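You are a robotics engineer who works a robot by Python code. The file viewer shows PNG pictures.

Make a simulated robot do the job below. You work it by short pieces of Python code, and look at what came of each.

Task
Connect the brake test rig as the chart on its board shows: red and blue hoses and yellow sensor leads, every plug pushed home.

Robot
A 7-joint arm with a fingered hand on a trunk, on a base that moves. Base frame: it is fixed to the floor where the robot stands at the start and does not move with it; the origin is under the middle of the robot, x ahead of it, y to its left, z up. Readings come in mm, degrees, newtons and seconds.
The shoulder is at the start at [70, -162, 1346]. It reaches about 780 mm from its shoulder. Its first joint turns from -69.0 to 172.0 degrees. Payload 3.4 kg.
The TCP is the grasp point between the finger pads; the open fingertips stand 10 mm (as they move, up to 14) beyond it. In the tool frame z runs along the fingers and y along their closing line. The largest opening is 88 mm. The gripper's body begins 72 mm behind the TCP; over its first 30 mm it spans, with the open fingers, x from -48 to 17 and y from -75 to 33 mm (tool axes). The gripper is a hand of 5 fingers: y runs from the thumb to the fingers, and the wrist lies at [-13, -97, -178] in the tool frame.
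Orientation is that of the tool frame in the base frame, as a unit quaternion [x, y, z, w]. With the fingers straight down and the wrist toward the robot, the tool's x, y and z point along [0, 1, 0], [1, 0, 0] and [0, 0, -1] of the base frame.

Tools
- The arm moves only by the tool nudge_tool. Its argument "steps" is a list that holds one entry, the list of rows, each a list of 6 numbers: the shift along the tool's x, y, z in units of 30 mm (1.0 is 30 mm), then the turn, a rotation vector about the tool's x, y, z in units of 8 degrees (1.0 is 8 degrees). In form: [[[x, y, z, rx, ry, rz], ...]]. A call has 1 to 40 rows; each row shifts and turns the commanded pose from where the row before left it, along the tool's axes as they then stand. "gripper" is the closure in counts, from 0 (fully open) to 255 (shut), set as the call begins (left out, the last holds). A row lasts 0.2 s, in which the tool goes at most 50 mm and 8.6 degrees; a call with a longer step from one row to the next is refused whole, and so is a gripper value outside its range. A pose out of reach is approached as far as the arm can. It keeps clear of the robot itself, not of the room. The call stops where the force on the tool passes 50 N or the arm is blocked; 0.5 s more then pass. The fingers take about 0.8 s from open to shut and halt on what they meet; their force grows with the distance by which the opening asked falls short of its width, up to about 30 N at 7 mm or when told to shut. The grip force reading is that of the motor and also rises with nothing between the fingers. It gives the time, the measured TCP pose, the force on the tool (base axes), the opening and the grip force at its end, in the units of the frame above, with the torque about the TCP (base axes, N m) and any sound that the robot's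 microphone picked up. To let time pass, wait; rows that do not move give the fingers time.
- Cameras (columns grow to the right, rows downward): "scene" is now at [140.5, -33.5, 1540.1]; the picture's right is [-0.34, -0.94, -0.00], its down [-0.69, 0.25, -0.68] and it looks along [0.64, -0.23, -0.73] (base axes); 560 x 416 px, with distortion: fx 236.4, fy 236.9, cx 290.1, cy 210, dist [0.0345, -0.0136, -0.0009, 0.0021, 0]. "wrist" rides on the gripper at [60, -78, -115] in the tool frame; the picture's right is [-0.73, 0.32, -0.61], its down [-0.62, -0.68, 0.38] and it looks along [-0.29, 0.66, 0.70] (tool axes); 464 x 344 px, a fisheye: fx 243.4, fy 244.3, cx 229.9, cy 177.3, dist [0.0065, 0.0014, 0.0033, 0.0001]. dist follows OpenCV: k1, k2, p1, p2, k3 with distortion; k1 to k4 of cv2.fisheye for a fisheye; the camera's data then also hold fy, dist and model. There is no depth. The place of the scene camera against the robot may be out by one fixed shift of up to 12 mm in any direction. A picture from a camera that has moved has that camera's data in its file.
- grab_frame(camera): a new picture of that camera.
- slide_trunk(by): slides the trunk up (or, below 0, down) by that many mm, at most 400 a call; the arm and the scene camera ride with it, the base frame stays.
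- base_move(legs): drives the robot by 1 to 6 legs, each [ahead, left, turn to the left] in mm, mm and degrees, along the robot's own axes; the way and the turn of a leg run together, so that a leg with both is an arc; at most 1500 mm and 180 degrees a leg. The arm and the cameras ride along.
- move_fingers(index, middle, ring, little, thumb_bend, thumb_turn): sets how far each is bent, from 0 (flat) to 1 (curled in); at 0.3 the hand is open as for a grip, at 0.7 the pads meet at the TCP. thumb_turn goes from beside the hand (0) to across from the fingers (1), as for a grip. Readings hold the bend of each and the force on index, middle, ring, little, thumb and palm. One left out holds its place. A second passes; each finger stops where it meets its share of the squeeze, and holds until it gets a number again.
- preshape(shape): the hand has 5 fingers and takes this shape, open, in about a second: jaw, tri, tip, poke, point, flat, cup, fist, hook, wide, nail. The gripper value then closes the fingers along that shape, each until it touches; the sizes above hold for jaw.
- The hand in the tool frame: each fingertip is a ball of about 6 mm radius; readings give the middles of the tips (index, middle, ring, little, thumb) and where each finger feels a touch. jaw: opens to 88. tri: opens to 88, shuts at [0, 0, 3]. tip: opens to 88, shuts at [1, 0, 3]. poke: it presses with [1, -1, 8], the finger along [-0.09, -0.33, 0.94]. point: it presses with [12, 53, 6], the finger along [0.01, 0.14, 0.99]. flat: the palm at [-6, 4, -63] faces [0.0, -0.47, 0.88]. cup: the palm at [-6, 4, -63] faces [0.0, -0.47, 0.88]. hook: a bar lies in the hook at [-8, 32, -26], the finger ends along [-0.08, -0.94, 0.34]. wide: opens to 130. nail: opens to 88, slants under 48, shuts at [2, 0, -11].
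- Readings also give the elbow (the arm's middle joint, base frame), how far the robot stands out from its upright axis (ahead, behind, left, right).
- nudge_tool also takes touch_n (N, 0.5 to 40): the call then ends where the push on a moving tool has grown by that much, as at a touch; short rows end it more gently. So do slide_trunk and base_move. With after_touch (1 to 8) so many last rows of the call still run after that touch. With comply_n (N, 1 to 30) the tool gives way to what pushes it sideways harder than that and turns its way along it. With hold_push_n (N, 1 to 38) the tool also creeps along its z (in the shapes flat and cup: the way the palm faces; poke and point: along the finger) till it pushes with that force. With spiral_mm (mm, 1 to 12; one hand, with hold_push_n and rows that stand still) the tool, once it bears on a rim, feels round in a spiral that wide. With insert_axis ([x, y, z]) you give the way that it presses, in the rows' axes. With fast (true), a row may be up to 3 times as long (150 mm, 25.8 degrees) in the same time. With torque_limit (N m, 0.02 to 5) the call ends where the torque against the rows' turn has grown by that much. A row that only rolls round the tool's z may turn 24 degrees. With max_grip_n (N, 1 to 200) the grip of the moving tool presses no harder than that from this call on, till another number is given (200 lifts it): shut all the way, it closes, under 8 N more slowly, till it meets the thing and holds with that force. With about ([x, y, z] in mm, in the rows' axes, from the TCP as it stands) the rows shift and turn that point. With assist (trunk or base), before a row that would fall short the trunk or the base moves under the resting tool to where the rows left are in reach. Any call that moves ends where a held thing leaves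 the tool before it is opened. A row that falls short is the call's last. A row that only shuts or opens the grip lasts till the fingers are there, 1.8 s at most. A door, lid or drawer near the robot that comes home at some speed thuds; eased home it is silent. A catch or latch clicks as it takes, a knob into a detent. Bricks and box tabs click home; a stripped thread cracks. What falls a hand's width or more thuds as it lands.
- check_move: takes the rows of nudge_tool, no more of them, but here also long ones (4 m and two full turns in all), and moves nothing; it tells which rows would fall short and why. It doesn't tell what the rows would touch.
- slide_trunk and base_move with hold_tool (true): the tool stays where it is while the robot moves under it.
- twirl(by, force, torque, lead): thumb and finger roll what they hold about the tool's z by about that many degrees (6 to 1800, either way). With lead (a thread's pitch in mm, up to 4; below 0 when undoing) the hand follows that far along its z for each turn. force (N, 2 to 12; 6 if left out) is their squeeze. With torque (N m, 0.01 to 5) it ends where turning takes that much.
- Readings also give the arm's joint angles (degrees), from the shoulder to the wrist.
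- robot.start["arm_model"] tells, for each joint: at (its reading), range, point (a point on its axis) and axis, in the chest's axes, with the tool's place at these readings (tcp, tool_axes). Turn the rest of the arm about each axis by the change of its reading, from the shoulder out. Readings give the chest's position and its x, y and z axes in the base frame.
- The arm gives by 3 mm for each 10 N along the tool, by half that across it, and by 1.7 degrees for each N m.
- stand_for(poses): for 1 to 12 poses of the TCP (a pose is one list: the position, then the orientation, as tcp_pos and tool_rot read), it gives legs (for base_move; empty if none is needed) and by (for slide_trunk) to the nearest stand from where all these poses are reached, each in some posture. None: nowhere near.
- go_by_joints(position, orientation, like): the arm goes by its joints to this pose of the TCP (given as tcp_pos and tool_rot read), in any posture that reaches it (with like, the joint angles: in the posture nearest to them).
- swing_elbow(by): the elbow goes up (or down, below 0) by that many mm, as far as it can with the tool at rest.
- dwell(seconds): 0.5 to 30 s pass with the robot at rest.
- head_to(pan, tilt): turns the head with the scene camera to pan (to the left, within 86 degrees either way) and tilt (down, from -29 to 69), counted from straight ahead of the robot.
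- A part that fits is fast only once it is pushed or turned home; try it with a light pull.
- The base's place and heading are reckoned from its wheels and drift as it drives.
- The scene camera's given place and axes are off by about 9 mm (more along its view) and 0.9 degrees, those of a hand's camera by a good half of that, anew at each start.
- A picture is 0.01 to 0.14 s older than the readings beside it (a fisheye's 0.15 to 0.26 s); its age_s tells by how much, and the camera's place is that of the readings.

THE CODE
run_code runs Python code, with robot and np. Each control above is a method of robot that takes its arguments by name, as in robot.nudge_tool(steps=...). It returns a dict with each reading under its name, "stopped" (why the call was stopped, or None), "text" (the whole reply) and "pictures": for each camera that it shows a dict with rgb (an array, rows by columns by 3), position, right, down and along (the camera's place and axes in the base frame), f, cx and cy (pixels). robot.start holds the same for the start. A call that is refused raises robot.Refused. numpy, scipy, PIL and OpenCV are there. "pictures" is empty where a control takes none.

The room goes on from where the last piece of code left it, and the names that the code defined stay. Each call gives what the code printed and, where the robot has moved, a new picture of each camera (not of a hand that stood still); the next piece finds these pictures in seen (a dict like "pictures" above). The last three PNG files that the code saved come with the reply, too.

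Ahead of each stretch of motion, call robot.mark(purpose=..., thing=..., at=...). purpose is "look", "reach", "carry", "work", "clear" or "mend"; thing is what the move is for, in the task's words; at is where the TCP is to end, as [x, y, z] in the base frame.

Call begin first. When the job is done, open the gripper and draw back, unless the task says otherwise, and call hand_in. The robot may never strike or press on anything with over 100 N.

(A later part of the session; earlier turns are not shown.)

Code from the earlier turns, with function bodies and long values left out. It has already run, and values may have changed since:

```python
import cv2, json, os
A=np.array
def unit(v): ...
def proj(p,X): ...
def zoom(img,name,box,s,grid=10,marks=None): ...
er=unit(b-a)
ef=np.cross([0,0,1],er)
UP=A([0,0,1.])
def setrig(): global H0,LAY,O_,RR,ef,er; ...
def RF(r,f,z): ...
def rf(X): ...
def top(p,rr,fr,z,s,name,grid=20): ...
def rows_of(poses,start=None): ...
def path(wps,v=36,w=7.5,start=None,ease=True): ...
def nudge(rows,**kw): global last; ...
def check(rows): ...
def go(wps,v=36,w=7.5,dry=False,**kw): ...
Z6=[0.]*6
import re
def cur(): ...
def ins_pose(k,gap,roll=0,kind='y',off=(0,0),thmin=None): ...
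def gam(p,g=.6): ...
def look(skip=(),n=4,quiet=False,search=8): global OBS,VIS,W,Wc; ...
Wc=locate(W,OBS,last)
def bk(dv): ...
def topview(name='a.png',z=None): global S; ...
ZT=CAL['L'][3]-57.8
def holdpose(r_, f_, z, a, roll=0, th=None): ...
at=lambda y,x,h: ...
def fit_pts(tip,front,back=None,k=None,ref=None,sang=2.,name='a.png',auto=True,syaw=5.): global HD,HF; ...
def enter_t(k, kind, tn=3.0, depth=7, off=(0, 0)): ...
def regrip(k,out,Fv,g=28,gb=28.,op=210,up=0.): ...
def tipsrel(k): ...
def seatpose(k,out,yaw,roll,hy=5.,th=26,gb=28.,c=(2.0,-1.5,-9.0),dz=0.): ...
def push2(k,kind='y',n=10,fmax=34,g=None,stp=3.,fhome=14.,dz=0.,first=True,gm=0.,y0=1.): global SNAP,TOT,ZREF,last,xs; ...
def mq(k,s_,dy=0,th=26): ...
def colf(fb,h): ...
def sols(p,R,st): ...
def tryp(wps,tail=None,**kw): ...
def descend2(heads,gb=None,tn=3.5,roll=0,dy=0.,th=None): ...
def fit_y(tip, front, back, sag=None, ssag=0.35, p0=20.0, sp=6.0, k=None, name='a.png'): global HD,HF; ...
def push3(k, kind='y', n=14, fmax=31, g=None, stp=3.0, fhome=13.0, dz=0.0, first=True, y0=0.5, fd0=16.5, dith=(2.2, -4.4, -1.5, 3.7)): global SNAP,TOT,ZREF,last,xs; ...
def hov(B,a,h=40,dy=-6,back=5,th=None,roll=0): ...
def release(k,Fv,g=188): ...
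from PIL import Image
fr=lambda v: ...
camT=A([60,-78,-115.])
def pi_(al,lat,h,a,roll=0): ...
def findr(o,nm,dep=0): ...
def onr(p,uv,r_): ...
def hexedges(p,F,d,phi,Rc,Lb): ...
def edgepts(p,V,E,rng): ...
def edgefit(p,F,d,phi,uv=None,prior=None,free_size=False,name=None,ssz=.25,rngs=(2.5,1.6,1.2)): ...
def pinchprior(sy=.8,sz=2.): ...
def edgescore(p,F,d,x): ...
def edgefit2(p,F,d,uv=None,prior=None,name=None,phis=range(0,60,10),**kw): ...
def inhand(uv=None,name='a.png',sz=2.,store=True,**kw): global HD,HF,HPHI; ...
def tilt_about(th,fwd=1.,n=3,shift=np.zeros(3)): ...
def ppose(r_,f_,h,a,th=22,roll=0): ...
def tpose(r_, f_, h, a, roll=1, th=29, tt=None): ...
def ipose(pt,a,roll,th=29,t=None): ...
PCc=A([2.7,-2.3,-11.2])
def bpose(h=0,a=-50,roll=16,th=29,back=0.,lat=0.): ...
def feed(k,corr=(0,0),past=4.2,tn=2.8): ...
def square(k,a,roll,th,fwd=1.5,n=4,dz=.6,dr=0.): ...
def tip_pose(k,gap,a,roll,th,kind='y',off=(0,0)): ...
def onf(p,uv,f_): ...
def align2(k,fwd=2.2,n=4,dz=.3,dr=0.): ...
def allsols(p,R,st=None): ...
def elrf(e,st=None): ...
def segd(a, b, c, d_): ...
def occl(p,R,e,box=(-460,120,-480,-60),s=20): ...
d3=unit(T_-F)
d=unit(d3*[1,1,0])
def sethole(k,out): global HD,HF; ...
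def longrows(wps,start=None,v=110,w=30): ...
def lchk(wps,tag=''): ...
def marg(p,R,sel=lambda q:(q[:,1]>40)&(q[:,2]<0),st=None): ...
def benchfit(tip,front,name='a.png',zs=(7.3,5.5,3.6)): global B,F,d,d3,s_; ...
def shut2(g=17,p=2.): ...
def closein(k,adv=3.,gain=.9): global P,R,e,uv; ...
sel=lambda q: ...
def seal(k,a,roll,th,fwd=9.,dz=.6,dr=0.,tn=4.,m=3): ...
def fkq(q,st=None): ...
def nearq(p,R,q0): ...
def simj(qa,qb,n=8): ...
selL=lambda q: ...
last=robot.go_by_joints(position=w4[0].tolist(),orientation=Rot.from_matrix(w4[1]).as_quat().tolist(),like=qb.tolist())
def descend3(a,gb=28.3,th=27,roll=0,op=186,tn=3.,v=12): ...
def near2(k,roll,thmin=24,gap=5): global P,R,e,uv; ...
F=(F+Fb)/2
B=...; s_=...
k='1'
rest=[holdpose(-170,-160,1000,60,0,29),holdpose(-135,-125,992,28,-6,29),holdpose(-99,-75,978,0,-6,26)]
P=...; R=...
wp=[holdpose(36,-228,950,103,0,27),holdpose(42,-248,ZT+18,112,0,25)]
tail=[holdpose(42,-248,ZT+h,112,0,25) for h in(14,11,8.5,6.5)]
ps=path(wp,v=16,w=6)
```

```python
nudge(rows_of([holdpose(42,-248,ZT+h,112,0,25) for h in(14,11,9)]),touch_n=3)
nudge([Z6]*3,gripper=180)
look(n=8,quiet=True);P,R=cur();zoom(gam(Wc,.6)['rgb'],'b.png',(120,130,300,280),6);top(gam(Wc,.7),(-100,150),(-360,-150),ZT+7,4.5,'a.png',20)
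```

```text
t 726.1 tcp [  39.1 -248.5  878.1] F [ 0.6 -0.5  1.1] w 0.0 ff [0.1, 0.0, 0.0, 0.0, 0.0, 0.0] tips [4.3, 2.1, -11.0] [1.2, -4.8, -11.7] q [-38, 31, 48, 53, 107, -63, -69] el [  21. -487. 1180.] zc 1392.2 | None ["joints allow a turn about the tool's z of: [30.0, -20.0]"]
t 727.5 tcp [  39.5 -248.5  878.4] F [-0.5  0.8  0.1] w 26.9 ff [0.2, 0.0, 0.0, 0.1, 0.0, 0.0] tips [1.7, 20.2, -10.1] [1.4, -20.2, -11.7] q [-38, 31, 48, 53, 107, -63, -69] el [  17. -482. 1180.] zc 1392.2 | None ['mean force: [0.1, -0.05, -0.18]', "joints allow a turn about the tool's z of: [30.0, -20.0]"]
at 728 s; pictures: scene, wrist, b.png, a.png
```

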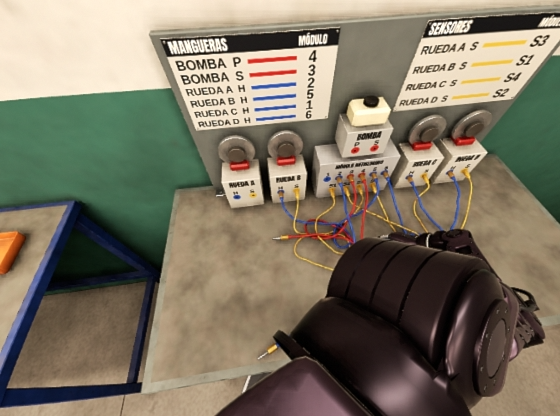

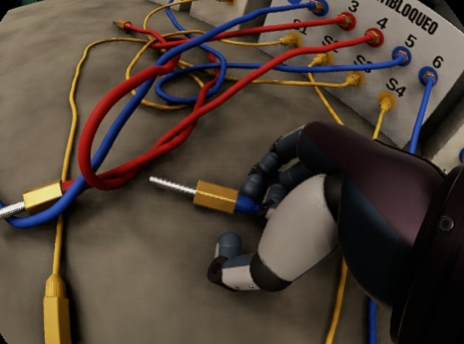

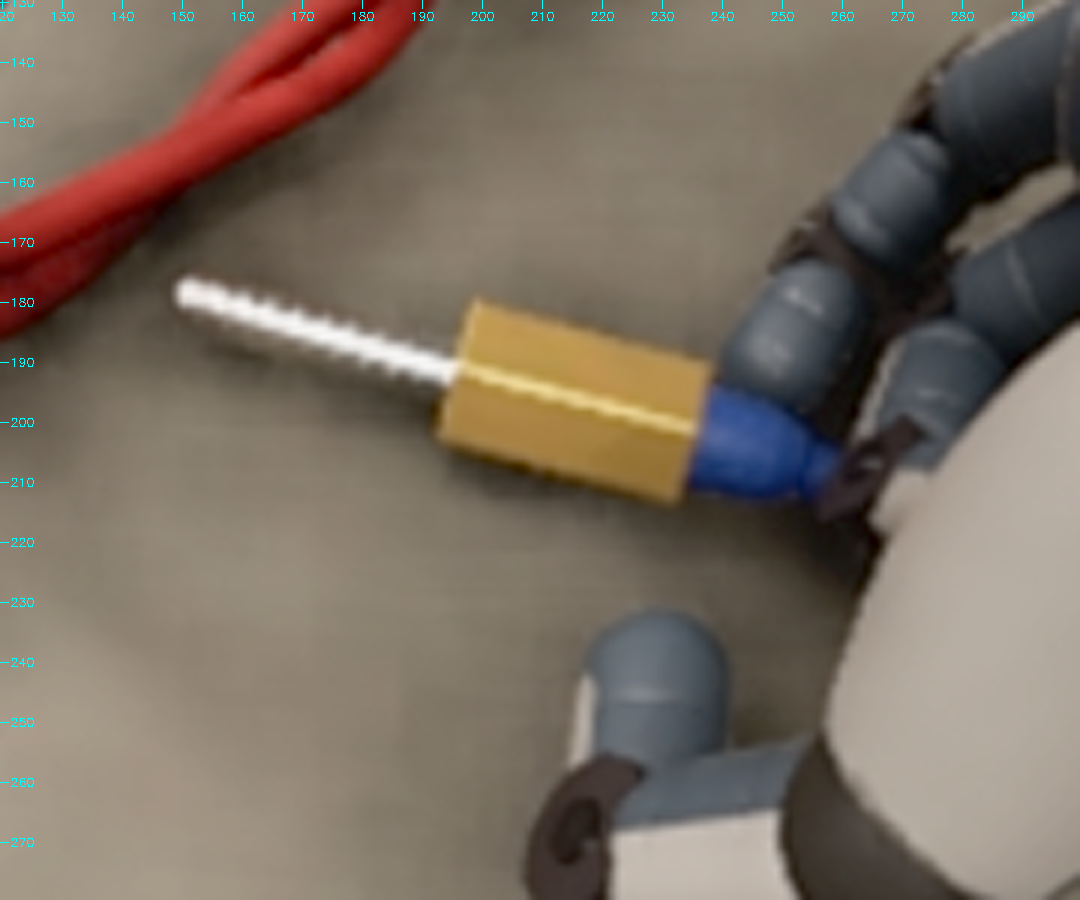

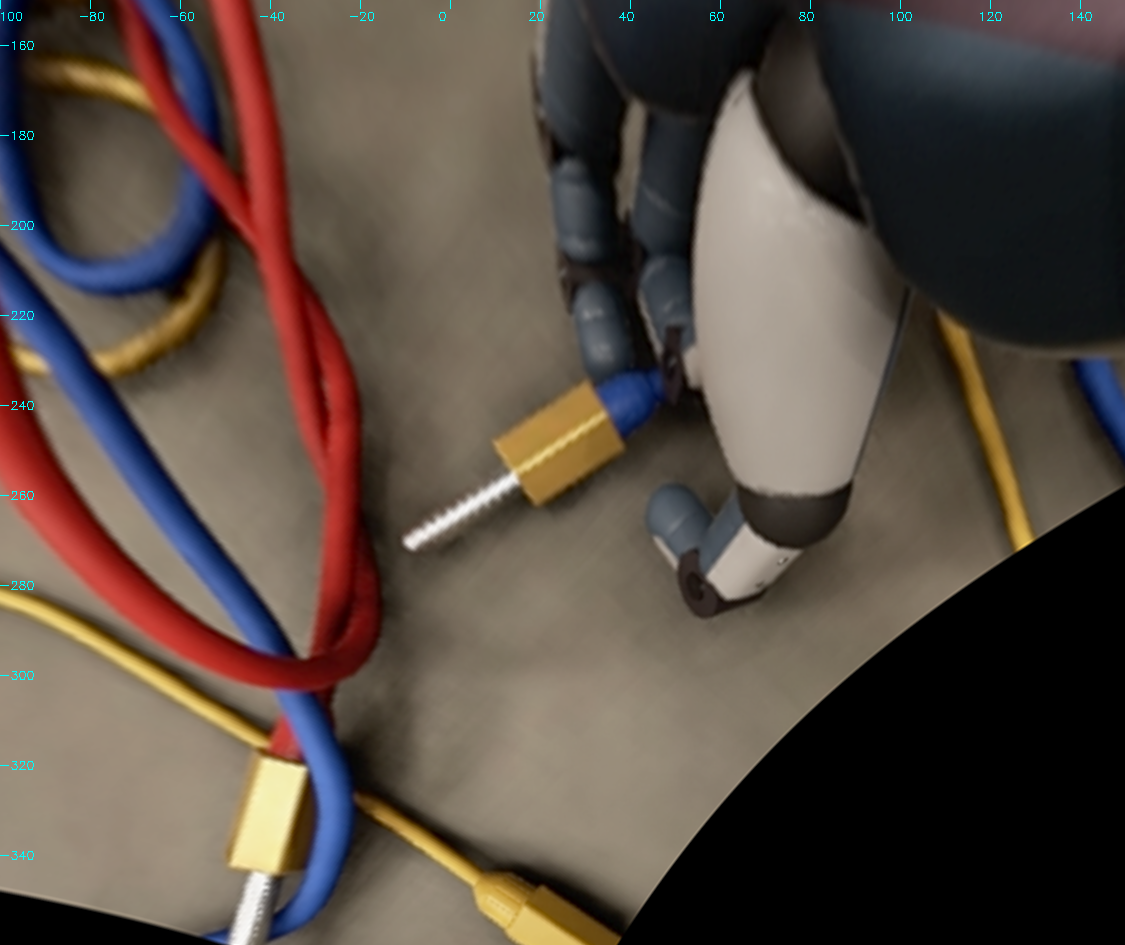

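```python
benchfit((153.5,179.7),(196,192));print(fr(P+R@A(last['fingertips'][0])),fr(P+R@A(last['fingertips'][4])),fr(P+R@PCc),R.T@(B-P))
o=edgefit2(Wc,F,d3,A([153.5,179.7]),prior=lambda F,d:[(F[2]-ZT-7.2)/3.]);print(rf(o[0]),np.degrees(np.arcsin(o[1][2])),o[2][5:],o[3][:5],R.T@(o[0]-o[1]*28.5-P))
```

```text
F [  15.  -255.5  888.3] pitch -4.9 heading 120.3 [ 8.8  7.7 23.5 27. ] [0.1 0.3 0.4 0.7 0.9] B [  39.5 -241.2  890.7] h 9.9
[-1.4 13.6  7.8] [  3.6 -26.5   9.3] [ 2.4 -8.6  9.3] [  2.    6.6 -12.3]
[  15.4 -256.   889.3] -5.678357317099001 [69.2  7.7 23.3 27. ] [0.2 0.5 0.7 0.8 1. ] [  2.4   5.7 -13.6]
at 728 s; pictures: a.png
```

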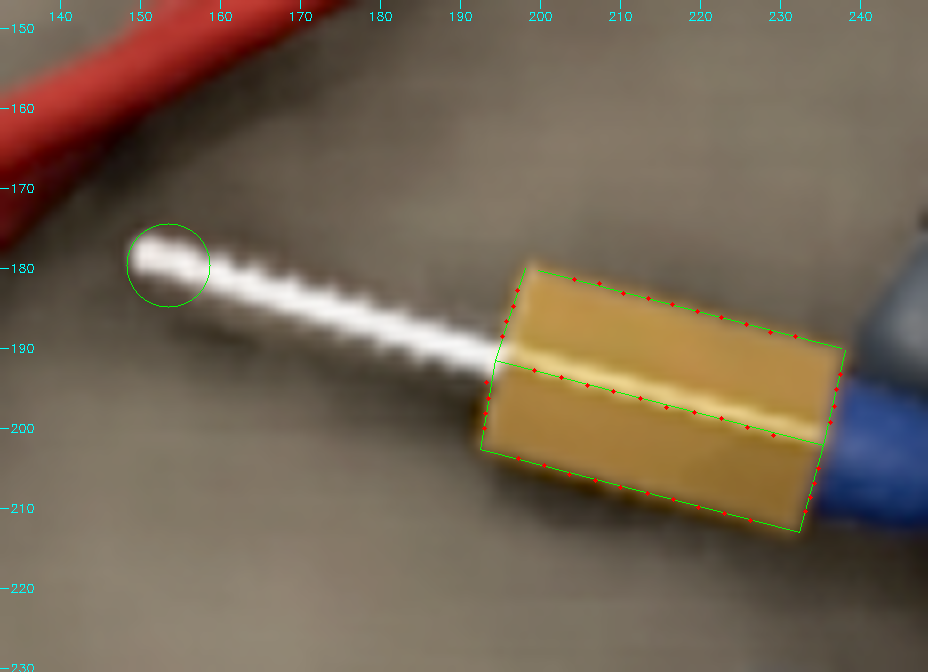

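```python
wp=[bpose(1.,117,0,26,back=.3,lat=-1.)]
robot.mark(purpose='mend',thing='C H hose plug: new grip',at=wp[-1][0].tolist())
nudge(rows_of(path(wp,v=4,w=3,ease=False)),gripper=192)
look(n=8,quiet=True);P,R=cur();c=proj(Wc,F);zoom(gam(Wc,.6)['rgb'],'b.png',(135,150,285,265),7,marks=[c,proj(Wc,F+d3*27)])
```

```text
t 728.6 tcp [  37.1 -240.6  881.7] F [-0.5 -0.3 -0.2] w 24.7 ff [0.0, 0.0, 0.0, 0.0, 0.0, 0.0] tips [1.3, 18.3, -9.6] [1.7, -19.9, -10.3] q [-35, 34, 47, 47, 107, -69, -74] el [  20. -459. 1183.] zc 1392.2 | None ["joints allow a turn about the tool's z of: [40.0, -10.0]"]
at 729 s; pictures: scene, wrist, b.png
```

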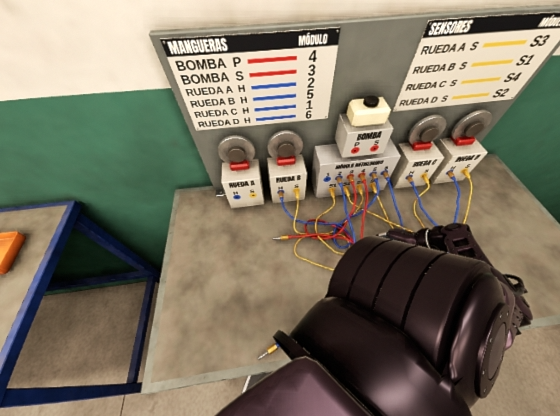

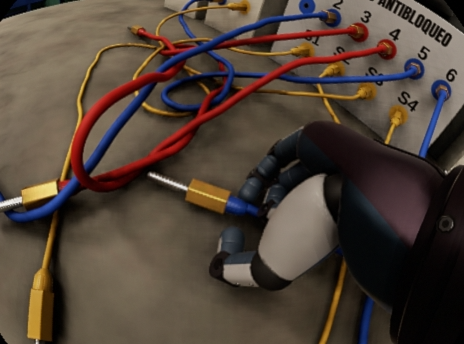

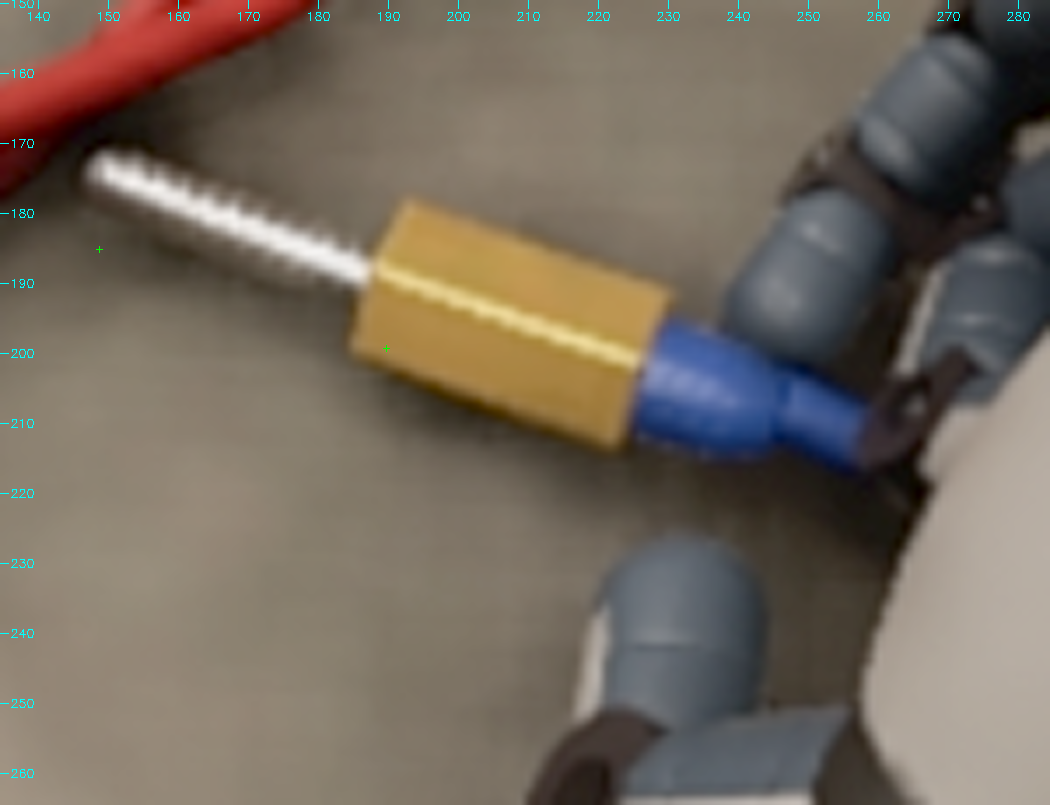

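```python
benchfit((151.3,175.3),(188.7,189));print(fr(P+R@A(last['fingertips'][0])),fr(P+R@A(last['fingertips'][4])),fr(P+R@PCc),R.T@(B-P))
o=edgefit2(Wc,F,d3,A([151.3,175.3]),prior=lambda F,d:[(F[2]-ZT-7.2)/3.]);print(rf(o[0]),np.degrees(np.arcsin(o[1][2])),o[2][5:],o[3][:5],R.T@(o[0]-o[1]*28.5-P))
```

```text
F [   9.4 -250.8  888.3] pitch -5.7 heading 118.2 [ 8.4  7.7 23.6 27. ] [0.2 0.4 0.5 0.6 0.8] B [  34.4 -237.4  891.1] h 10.3
[-3.9 13.7  9.6] [ -2.9 -24.5  10. ] [-2.8 -6.9 11.5] [ 4.9  4.5 -8.8]
[  10.3 -251.7  889.9] -6.772085118400979 [68.6  7.6 23.4 27. ] [0.4 0.7 1.  0.8 1. ] [  5.4   3.  -10.9]
at 729 s; pictures: a.png
```

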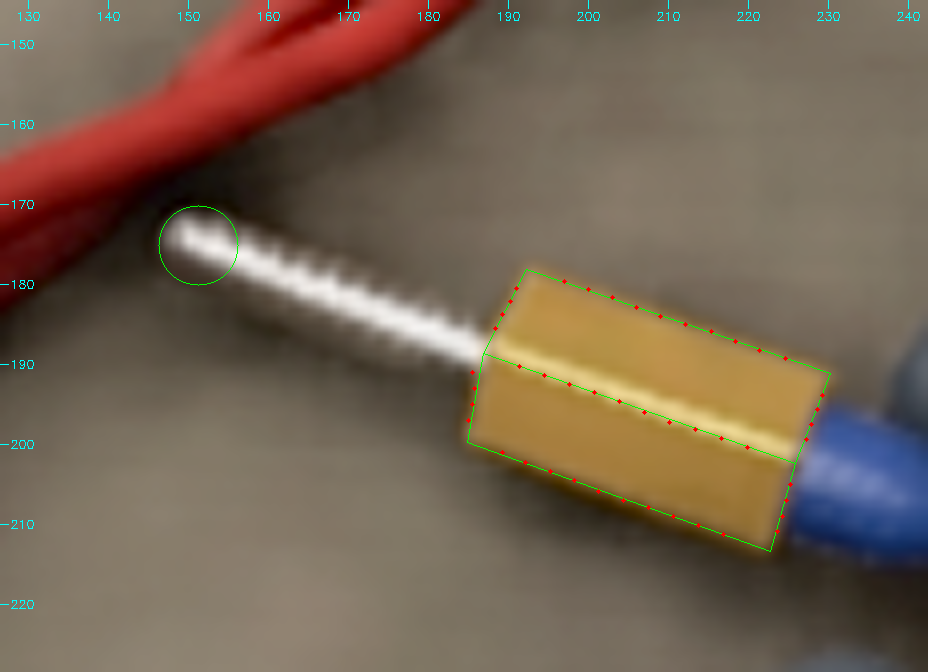

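```python
dv=d*2.6+s_*4.
nudge([bk(dv*.5),bk(dv*.5)]+[Z6]*7,gripper=255,max_grip_n=17)
look(n=6,quiet=True);P,R=cur()
zoom(gam(Wc,.6)['rgb'],'b.png',(135,150,285,265),7)
def goff():
    m=re.search(r'touch: \[(\[.*?\]), .*(\[.*?\])\]',last['text'])
    if not m: print('no touch');return
    u=A([.45,0,-.89]);a,b=A(eval(m.group(1)))-last['fingertips'][0],A(eval(m.group(2)))-last['fingertips'][4];print('contact toward palm: index %.1f thumb %.1f'%(a@u,b@u))
goff()
```

```text
t 730.7 tcp [  30.7 -239.1  881.3] F [0.  0.5 0.1] w 2.0 ff [7.2, 0.0, 0.1, 0.0, 6.5, 0.1] tips [2.9, 4.7, -10.5] [1.2, -13.4, -11.0] q [-36, 34, 46, 49, 107, -68, -72] el [  19. -461. 1179.] zc 1392.2 | None ['mean force: [0.03, -0.06, 0.16]', 'touch: [[2.7, 0.5, -8.8], -, -, -, [3.6, -9.1, -8.8]]', "joints allow a turn about the tool's z of: [40.0, -10.0]"]
contact toward palm: index -1.6 thumb -0.9
at 731 s; pictures: scene, wrist, b.png
```

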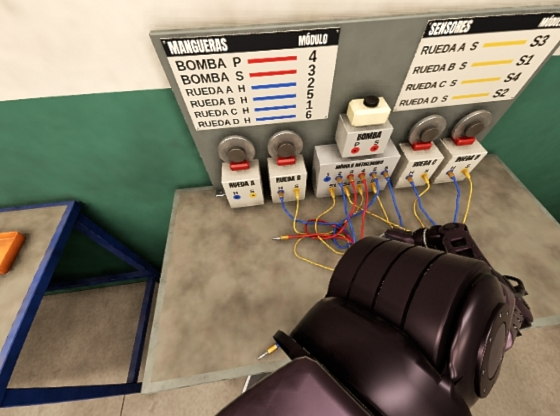

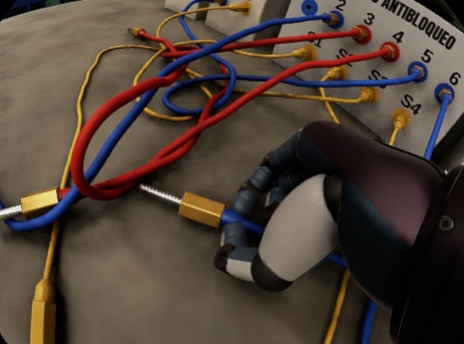

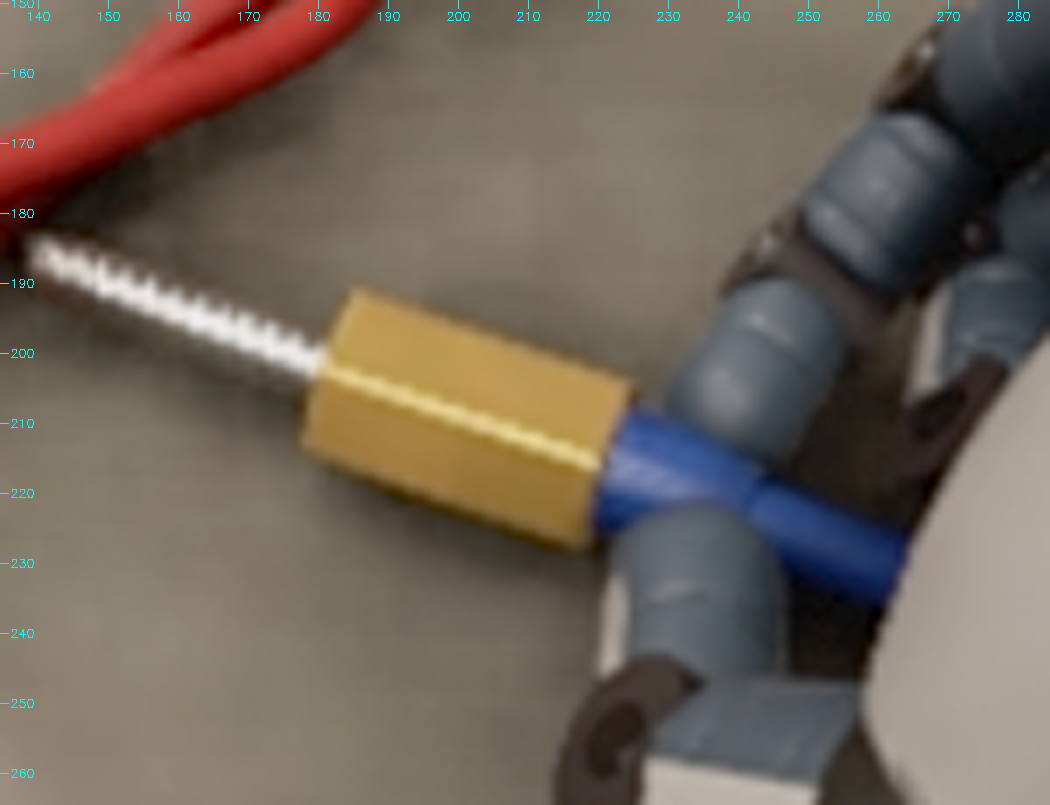

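```python
wp=[(P+UP*10,R),holdpose(33,-238,918,115,0,30),holdpose(10,-230,958,106,0,34)]
rest=[holdpose(-80,-208,988,88,0,33),holdpose(-170,-162,998,62,0,30),holdpose(-135,-125,992,28,-6,29),holdpose(-99,-75,978,0,-6,26)]
if lchk(wp+rest) and tryp(wp,v=16,w=5):
    robot.mark(purpose='carry',thing='C H hose plug to port 1',at=rest[-1][0].tolist())
    go(wp,v=16,w=5);goff();look(n=6,quiet=True);P,R=cur();zoom(gam(Wc,.6)['rgb'],'b.png',(120,130,300,280),6)
```

```text
8 every row is in reach
6 every row is in reach
t 732.3 tcp [   7.7 -230.9  947.4] F [0.5 0.4 1.2] w 1.0 ff [7.4, 0.1, 0.0, 0.0, 6.6, 0.0] tips [2.9, 4.7, -10.5] [1.0, -12.4, -10.5] q [-46, 30, 50, 71, 110, -62, -48] el [  36. -507. 1202.] zc 1392.3 | None ['touch: [[2.1, 0.8, -7.7], -, -, -, [2.4, -8.6, -9.1]]', "joints allow a turn about the tool's z of: [160.0, -30.0]"]
contact toward palm: index -2.9 thumb -0.6
at 732 s; pictures: scene, wrist, b.png
```

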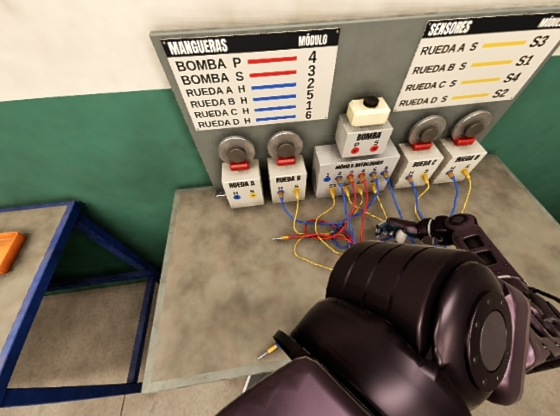

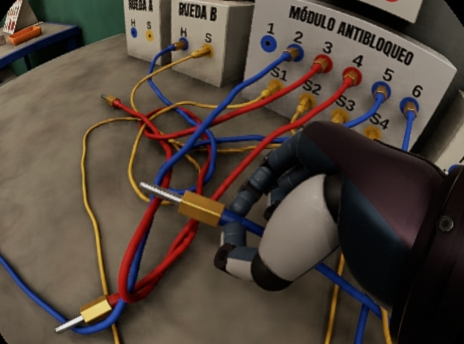

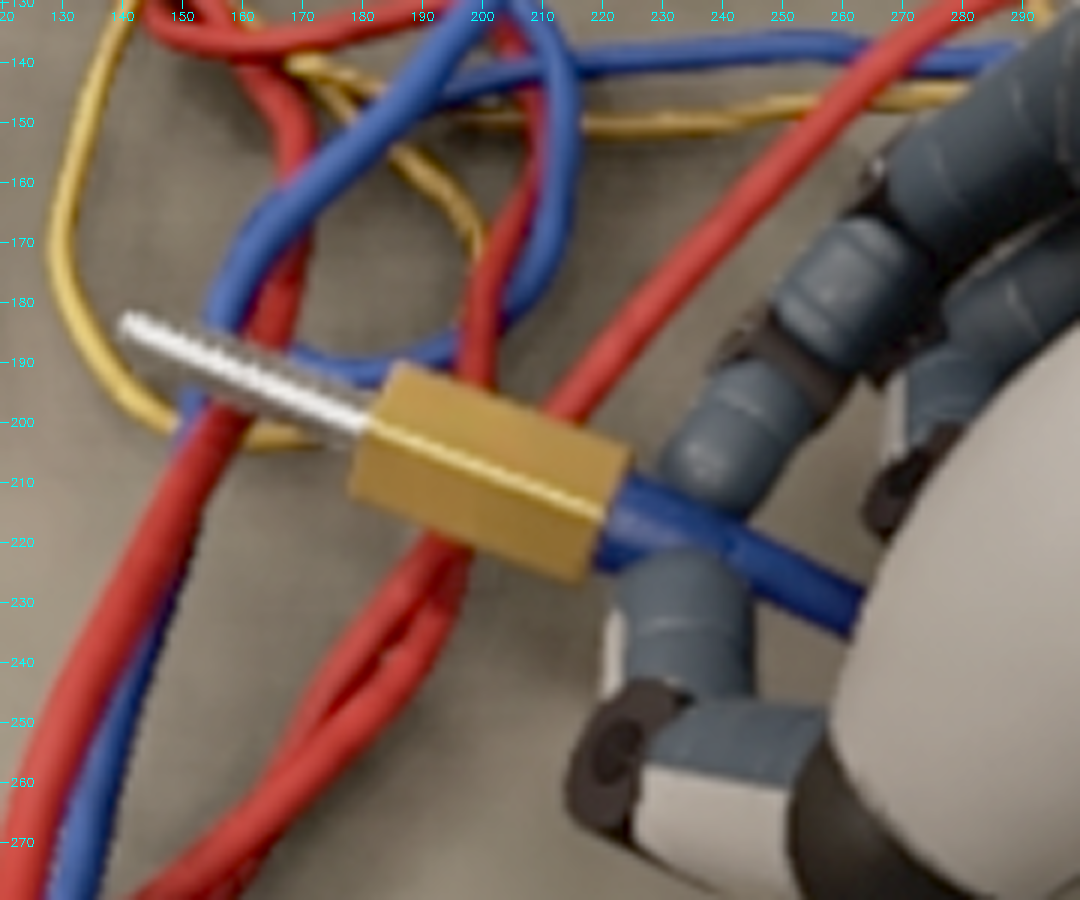

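```python
wp=[holdpose(-80,-208,985,90,0,35)]
go(wp,v=18,w=5);goff();look(n=6,quiet=True);P,R=cur();zoom(gam(Wc,.6)['rgb'],'b.png',(120,130,300,280),6);topview('a.png')
```

```text
t 734.1 tcp [ -86.2 -206.5  976.9] F [ 0.5  0.6 -0.8] w 1.1 ff [8.3, 0.0, 0.1, 0.0, 8.2, 0.0] tips [6.4, 3.4, -9.9] [0.0, -12.9, -10.9] q [-52, 24, 43, 102, 89, -35, -6] el [  35. -551. 1209.] zc 1391.9 | None ['touch: [[7.0, -0.4, -7.2], -, -, -, [3.9, -9.0, -6.6]]', "joints allow a turn about the tool's z of: [0.0, -80.0]"]
contact toward palm: index -2.1 thumb -2.1
at 734 s; pictures: scene, wrist, b.png, a.png
```

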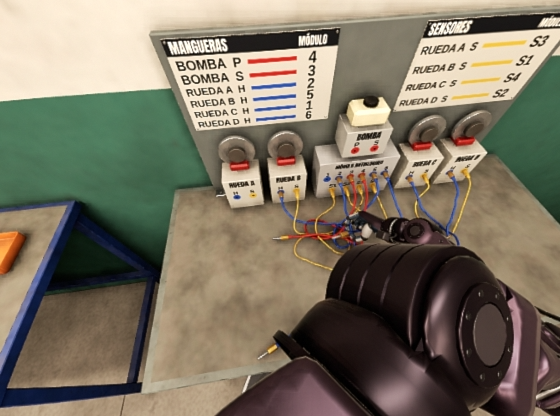

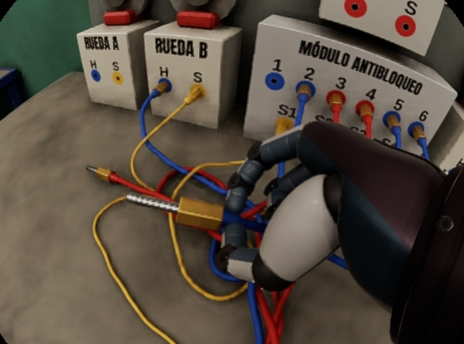

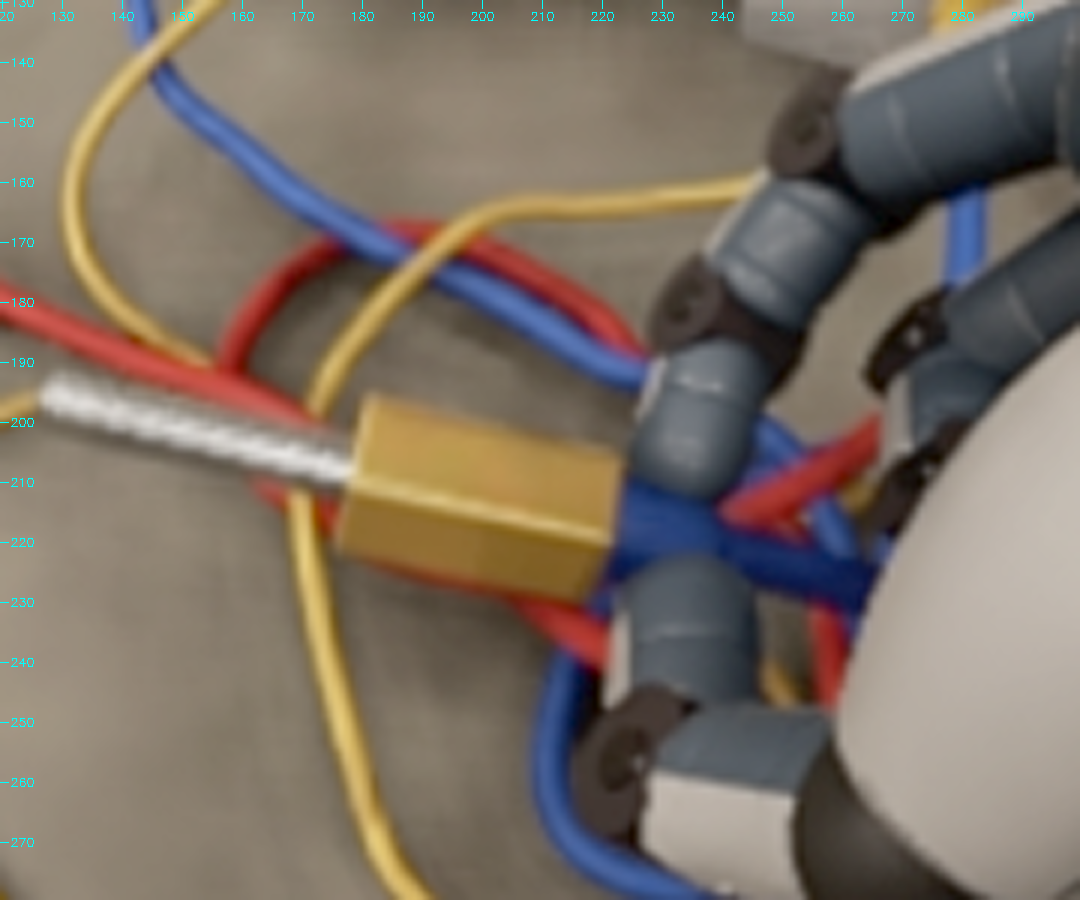

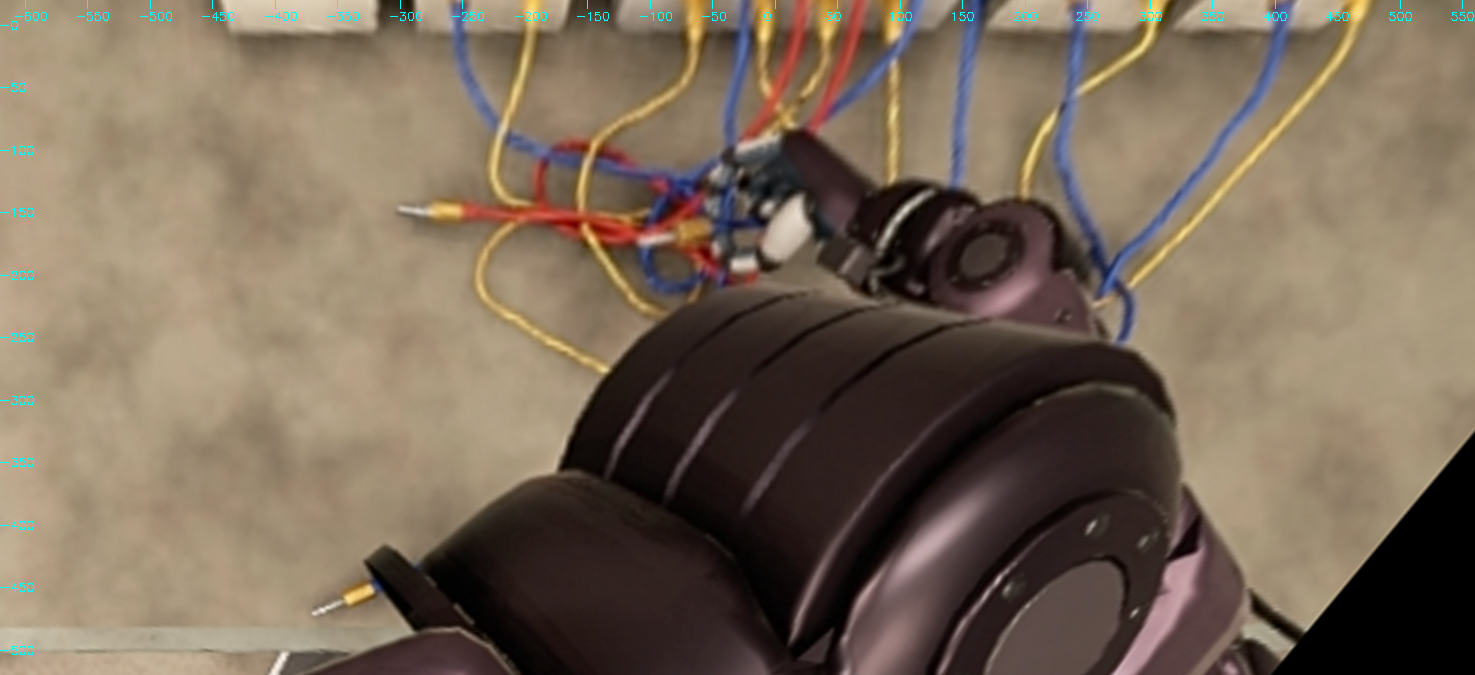

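```python
HF=A([31,-9.5,2.5]);HD=unit([.88,-.2,.42]);inhand((131.5,196.3),sz=2.)
print(last['text'].split('bend')[1][:600])
for i in range(3): last=robot.dwell(seconds=.5) if False else last
```

```text
F [ 31.4 -13.    0.1] pitch 27.7 yaw -15.6 pinch-fingers [ 1.8  0.1 -3.4] back 30.9 tip [ 57.8 -21.3  14. ] size [32.9  7.8 23.3 27. ] sd [0.4 0.6 0.7 0.9] med 0.33 uv [131.7 195.6]
: [0.76, 1.0, 1.0, 1.0, 0.5, 1.0]
finger forces: [8.3, 0.0, 0.1, 0.0, 8.2, 0.0]
fingertips: [[6.4, 3.4, -9.9], [-6.7, -0.6, -49.7], [-20.7, -4.1, -54.6], [-30.3, -3.3, -59.3], [0.0, -12.9, -10.9]]
touch: [[7.0, -0.4, -7.2], -, -, -, [3.9, -9.0, -6.6]]
joint angles: [-52.4, 24.0, 42.6, 102.5, 89.4, -35.3, -6.4]
elbow: [360.1, -111.2, 1209.2]
joints allow a turn about the tool's z of: [0.0, -80.0]
trunk travel left (down, up): [-878.0, 62.0]
robot x, y, heading: [392.6, 220.7, 18.1]
stands out: [261.0, 261.0, 261.0, 511.0]
chest position: [393.3, 218.0, 1391.9]
chest axes: [[0.9503, 0.3115, 0.00
at 734 s; pictures: a.png
```

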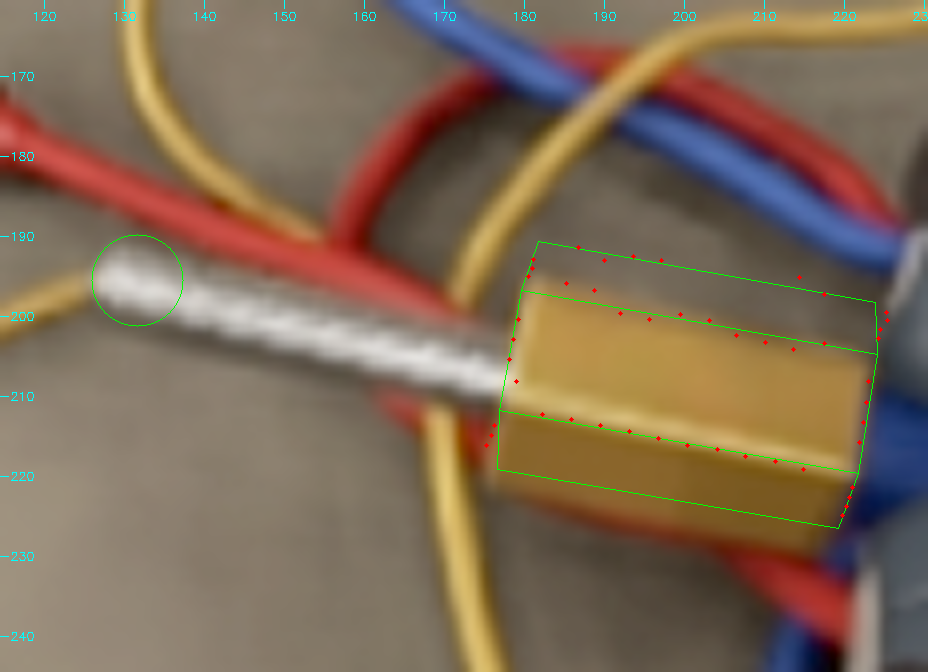

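```python
wp=[holdpose(-135,-185,992,70,2,33),holdpose(-175,-155,995,50,0,31)]
rest=[holdpose(-135,-122,990,15,-6,29),holdpose(-99,-75,978,-15,-4,27),holdpose(-99,-20,978,-15,-4,27)]
if lchk(wp+rest) and tryp(wp,v=18,w=5):
    go(wp,v=18,w=5);goff();look(n=6,quiet=True);P,R=cur();zoom(gam(Wc,.6)['rgb'],'b.png',(110,130,300,280),6);topview('a.png')
```

```text
7 every row is in reach
10 every row is in reach
t 736.9 tcp [-177.4 -151.9  984.7] F [ 1.1 -0.2  0.5] w 0.3 ff [7.9, 0.0, 0.0, 0.0, 7.9, 0.1] tips [6.4, 3.4, -9.9] [0.1, -12.3, -11.4] q [-28, 6, 31, 123, -1, -58, 72] el [ -93. -547. 1108.] zc 1391.5 | None ['touch: [[6.2, 0.1, -7.4], -, -, -, [4.2, -8.6, -7.3]]', "joints allow a turn about the tool's z of: [30.0, -330.0]"]
contact toward palm: index -2.3 thumb -1.8
at 737 s; pictures: scene, wrist, b.png, a.png
```

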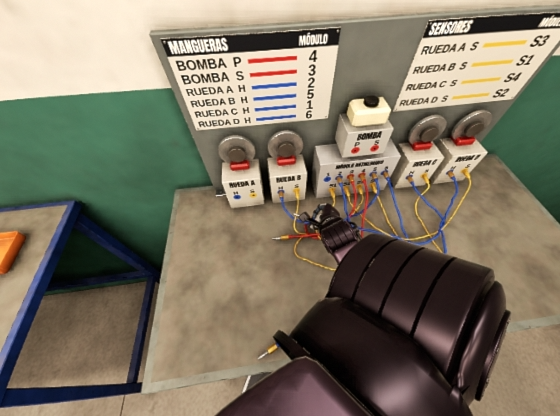

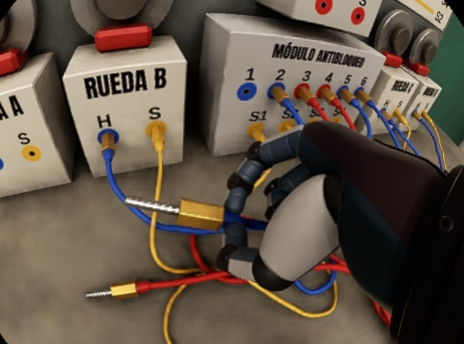

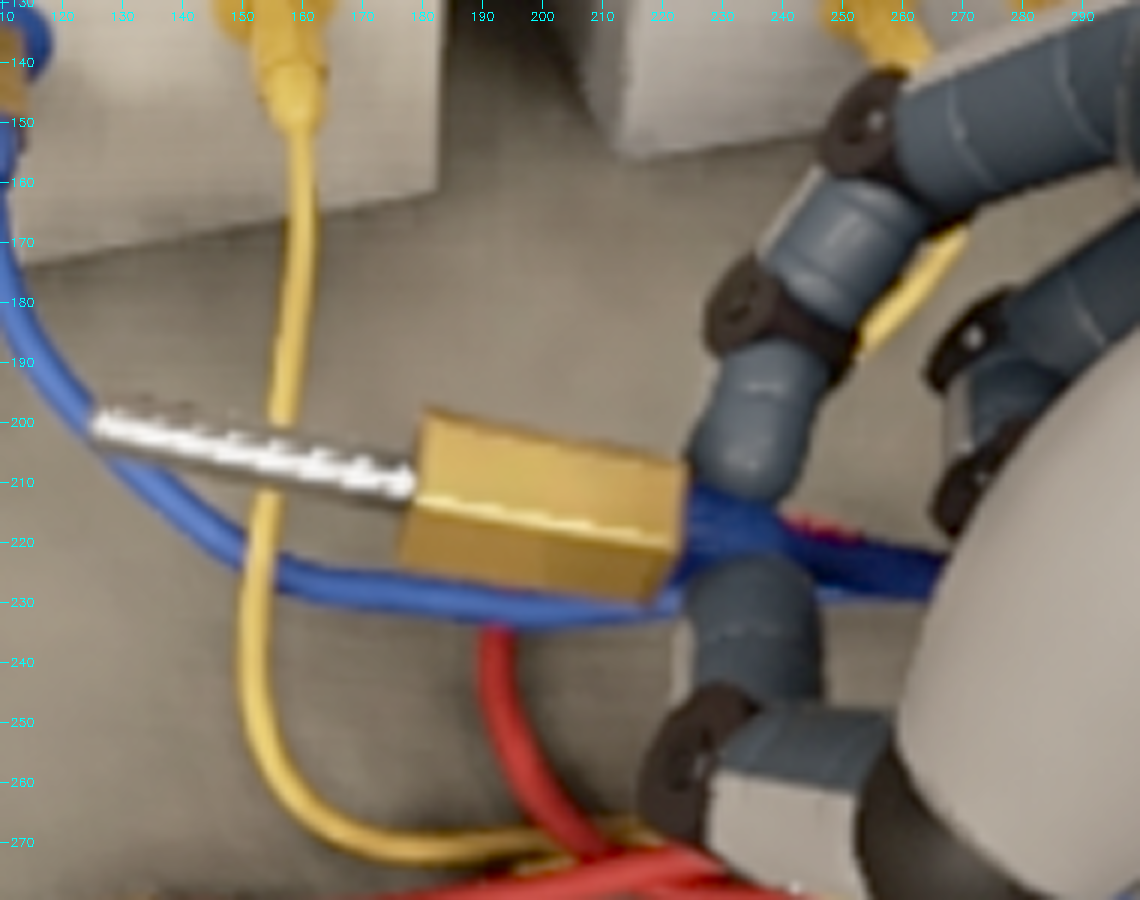

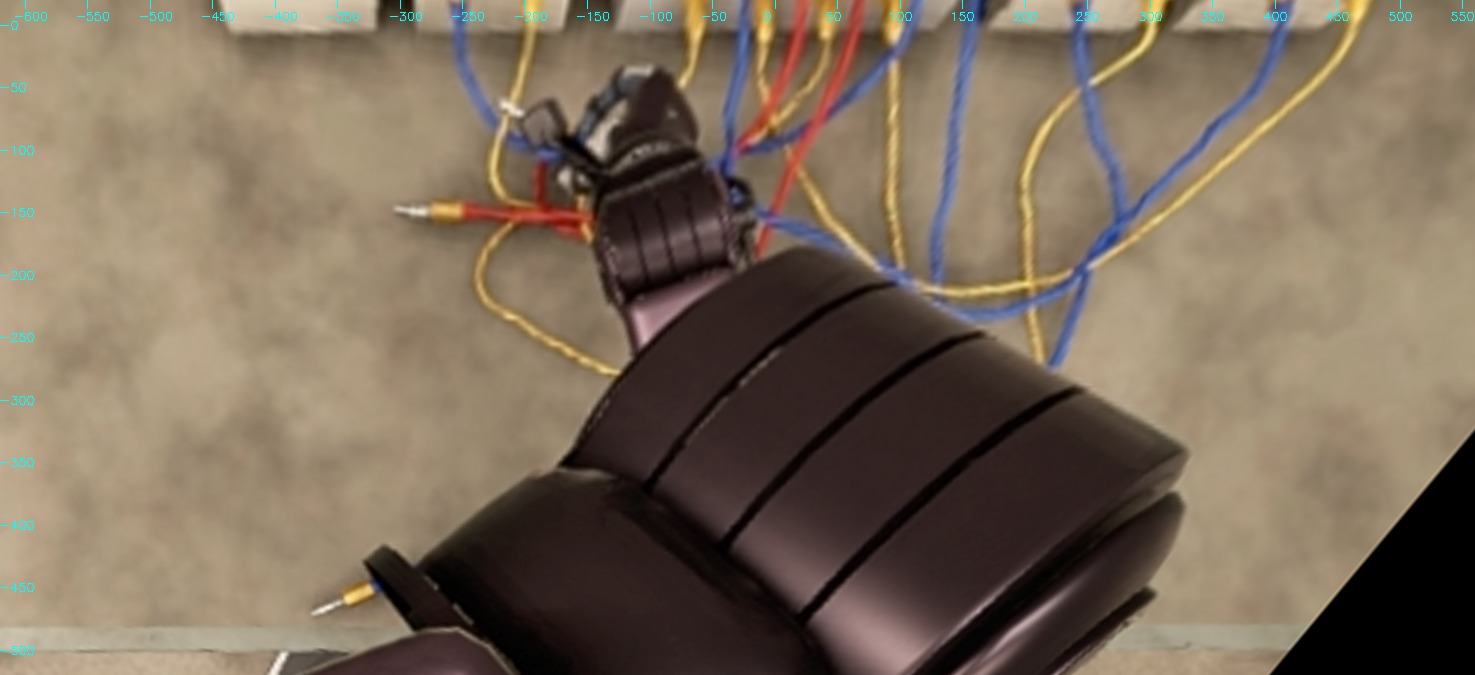

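```python
Q=[]
for hf,hd_ in[(A([31,-12,2.]),unit([.87,-.28,.41])),(A([30,-10.5,4.]),unit([.87,-.25,.44])),(A([30,-11,1.]),unit([.9,-.28,.36]))]:
    HF,HD=hf,hd_;inhand((129.3,200.3),sz=1.5,name='a.png')
```

```text
F [ 30.2 -15.5   1. ] pitch 21.3 yaw -18.9 pinch-fingers [-0.7 -0.9  0.9] back 31.4 tip [ 57.5 -25.6  11.7] size [15.7  7.7 23.3 27. ] sd [0.3 0.5 0.6 1. ] med 0.13 uv [129.2 200.5]
F [ 30.2 -15.5   0.9] pitch 21.5 yaw -18.7 pinch-fingers [-0.7 -1.1  0.7] back 31.3 tip [ 57.5 -25.5  11.7] size [15.6  7.6 23.3 27. ] sd [0.4 0.6 0.7 1. ] med 0.10 uv [129.3 200.3]
F [ 30.2 -15.5   0.9] pitch 21.5 yaw -18.7 pinch-fingers [-0.7 -1.   0.7] back 31.3 tip [ 57.5 -25.5  11.7] size [15.7  7.6 23.3 27. ] sd [0.4 0.6 0.7 1. ] med 0.11 uv [129.3 200.3]
at 737 s; pictures: a.png
```

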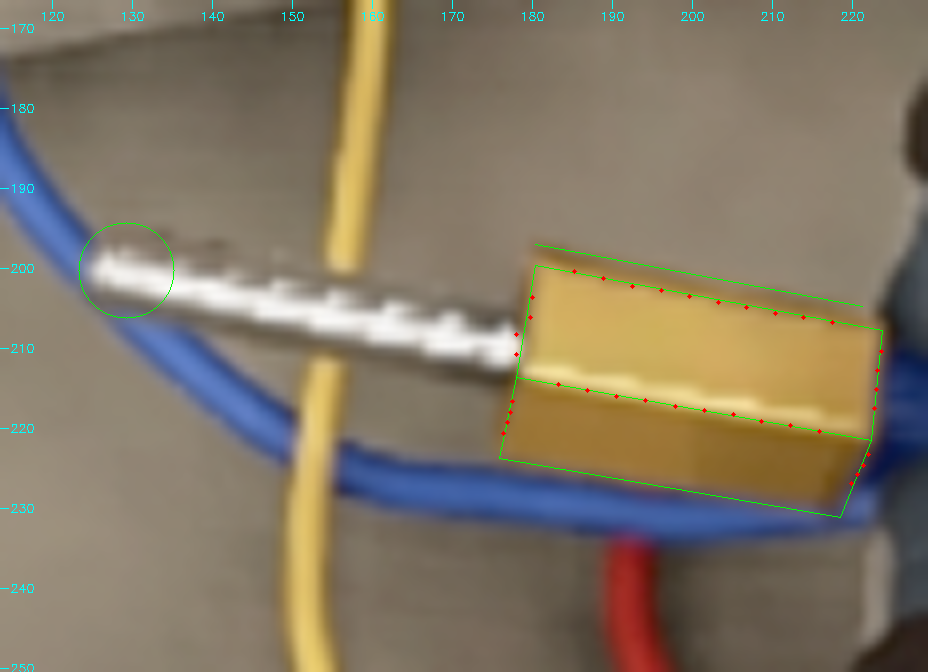

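```python
pt,Rt=ins_pose(k,20,-3,'h',thmin=25);print(rf(pt),rf(pt+Rt@camT),np.degrees(np.arctan2(-(Rt[:,0]@er),Rt[:,0]@ef)))
wp=[holdpose(-132,-122,990,14,-4,29),(pt,Rt)]
if tryp(wp,[(pt+ef*55,Rt)],v=18,w=5.5):
    go(wp,v=18,w=5.5);goff();look(n=8);P,R=cur()
    zoom(gam(Wc,.6)['rgb'],'b.png',(70,140,290,280),5,marks=[proj(Wc,RF(*LAY[k])),proj(Wc,P+R@(HF+HD*27))])
```

```text
[-92.  -81.2 964.1] [-173.9  -53.2 1088.3] -16.75788685342957
14 every row is in reach
t 740.7 tcp [-90.4 -81.2 965.2] F [-0.1  0.2 -0.3] w 0.3 ff [8.6, 0.0, 0.1, 0.0, 8.3, 0.0] tips [3.3, 4.4, -9.3] [0.1, -12.3, -11.4] q [16, -1, 49, 89, -58, -81, 108] el [-263. -396. 1099.] zc 1391.1 | None ['touch: [[3.6, -0.4, -8.1], -, -, -, [2.3, -9.1, -6.7]]', "joints allow a turn about the tool's z of: [190.0, -220.0]"]
contact toward palm: index -0.9 thumb -3.2
vis [-92.1 -79.  963.8] cam [-174.7  -51.5 1083.8] {'1': [0.0, -0.0]} []
at 741 s; pictures: scene, wrist, b.png
```

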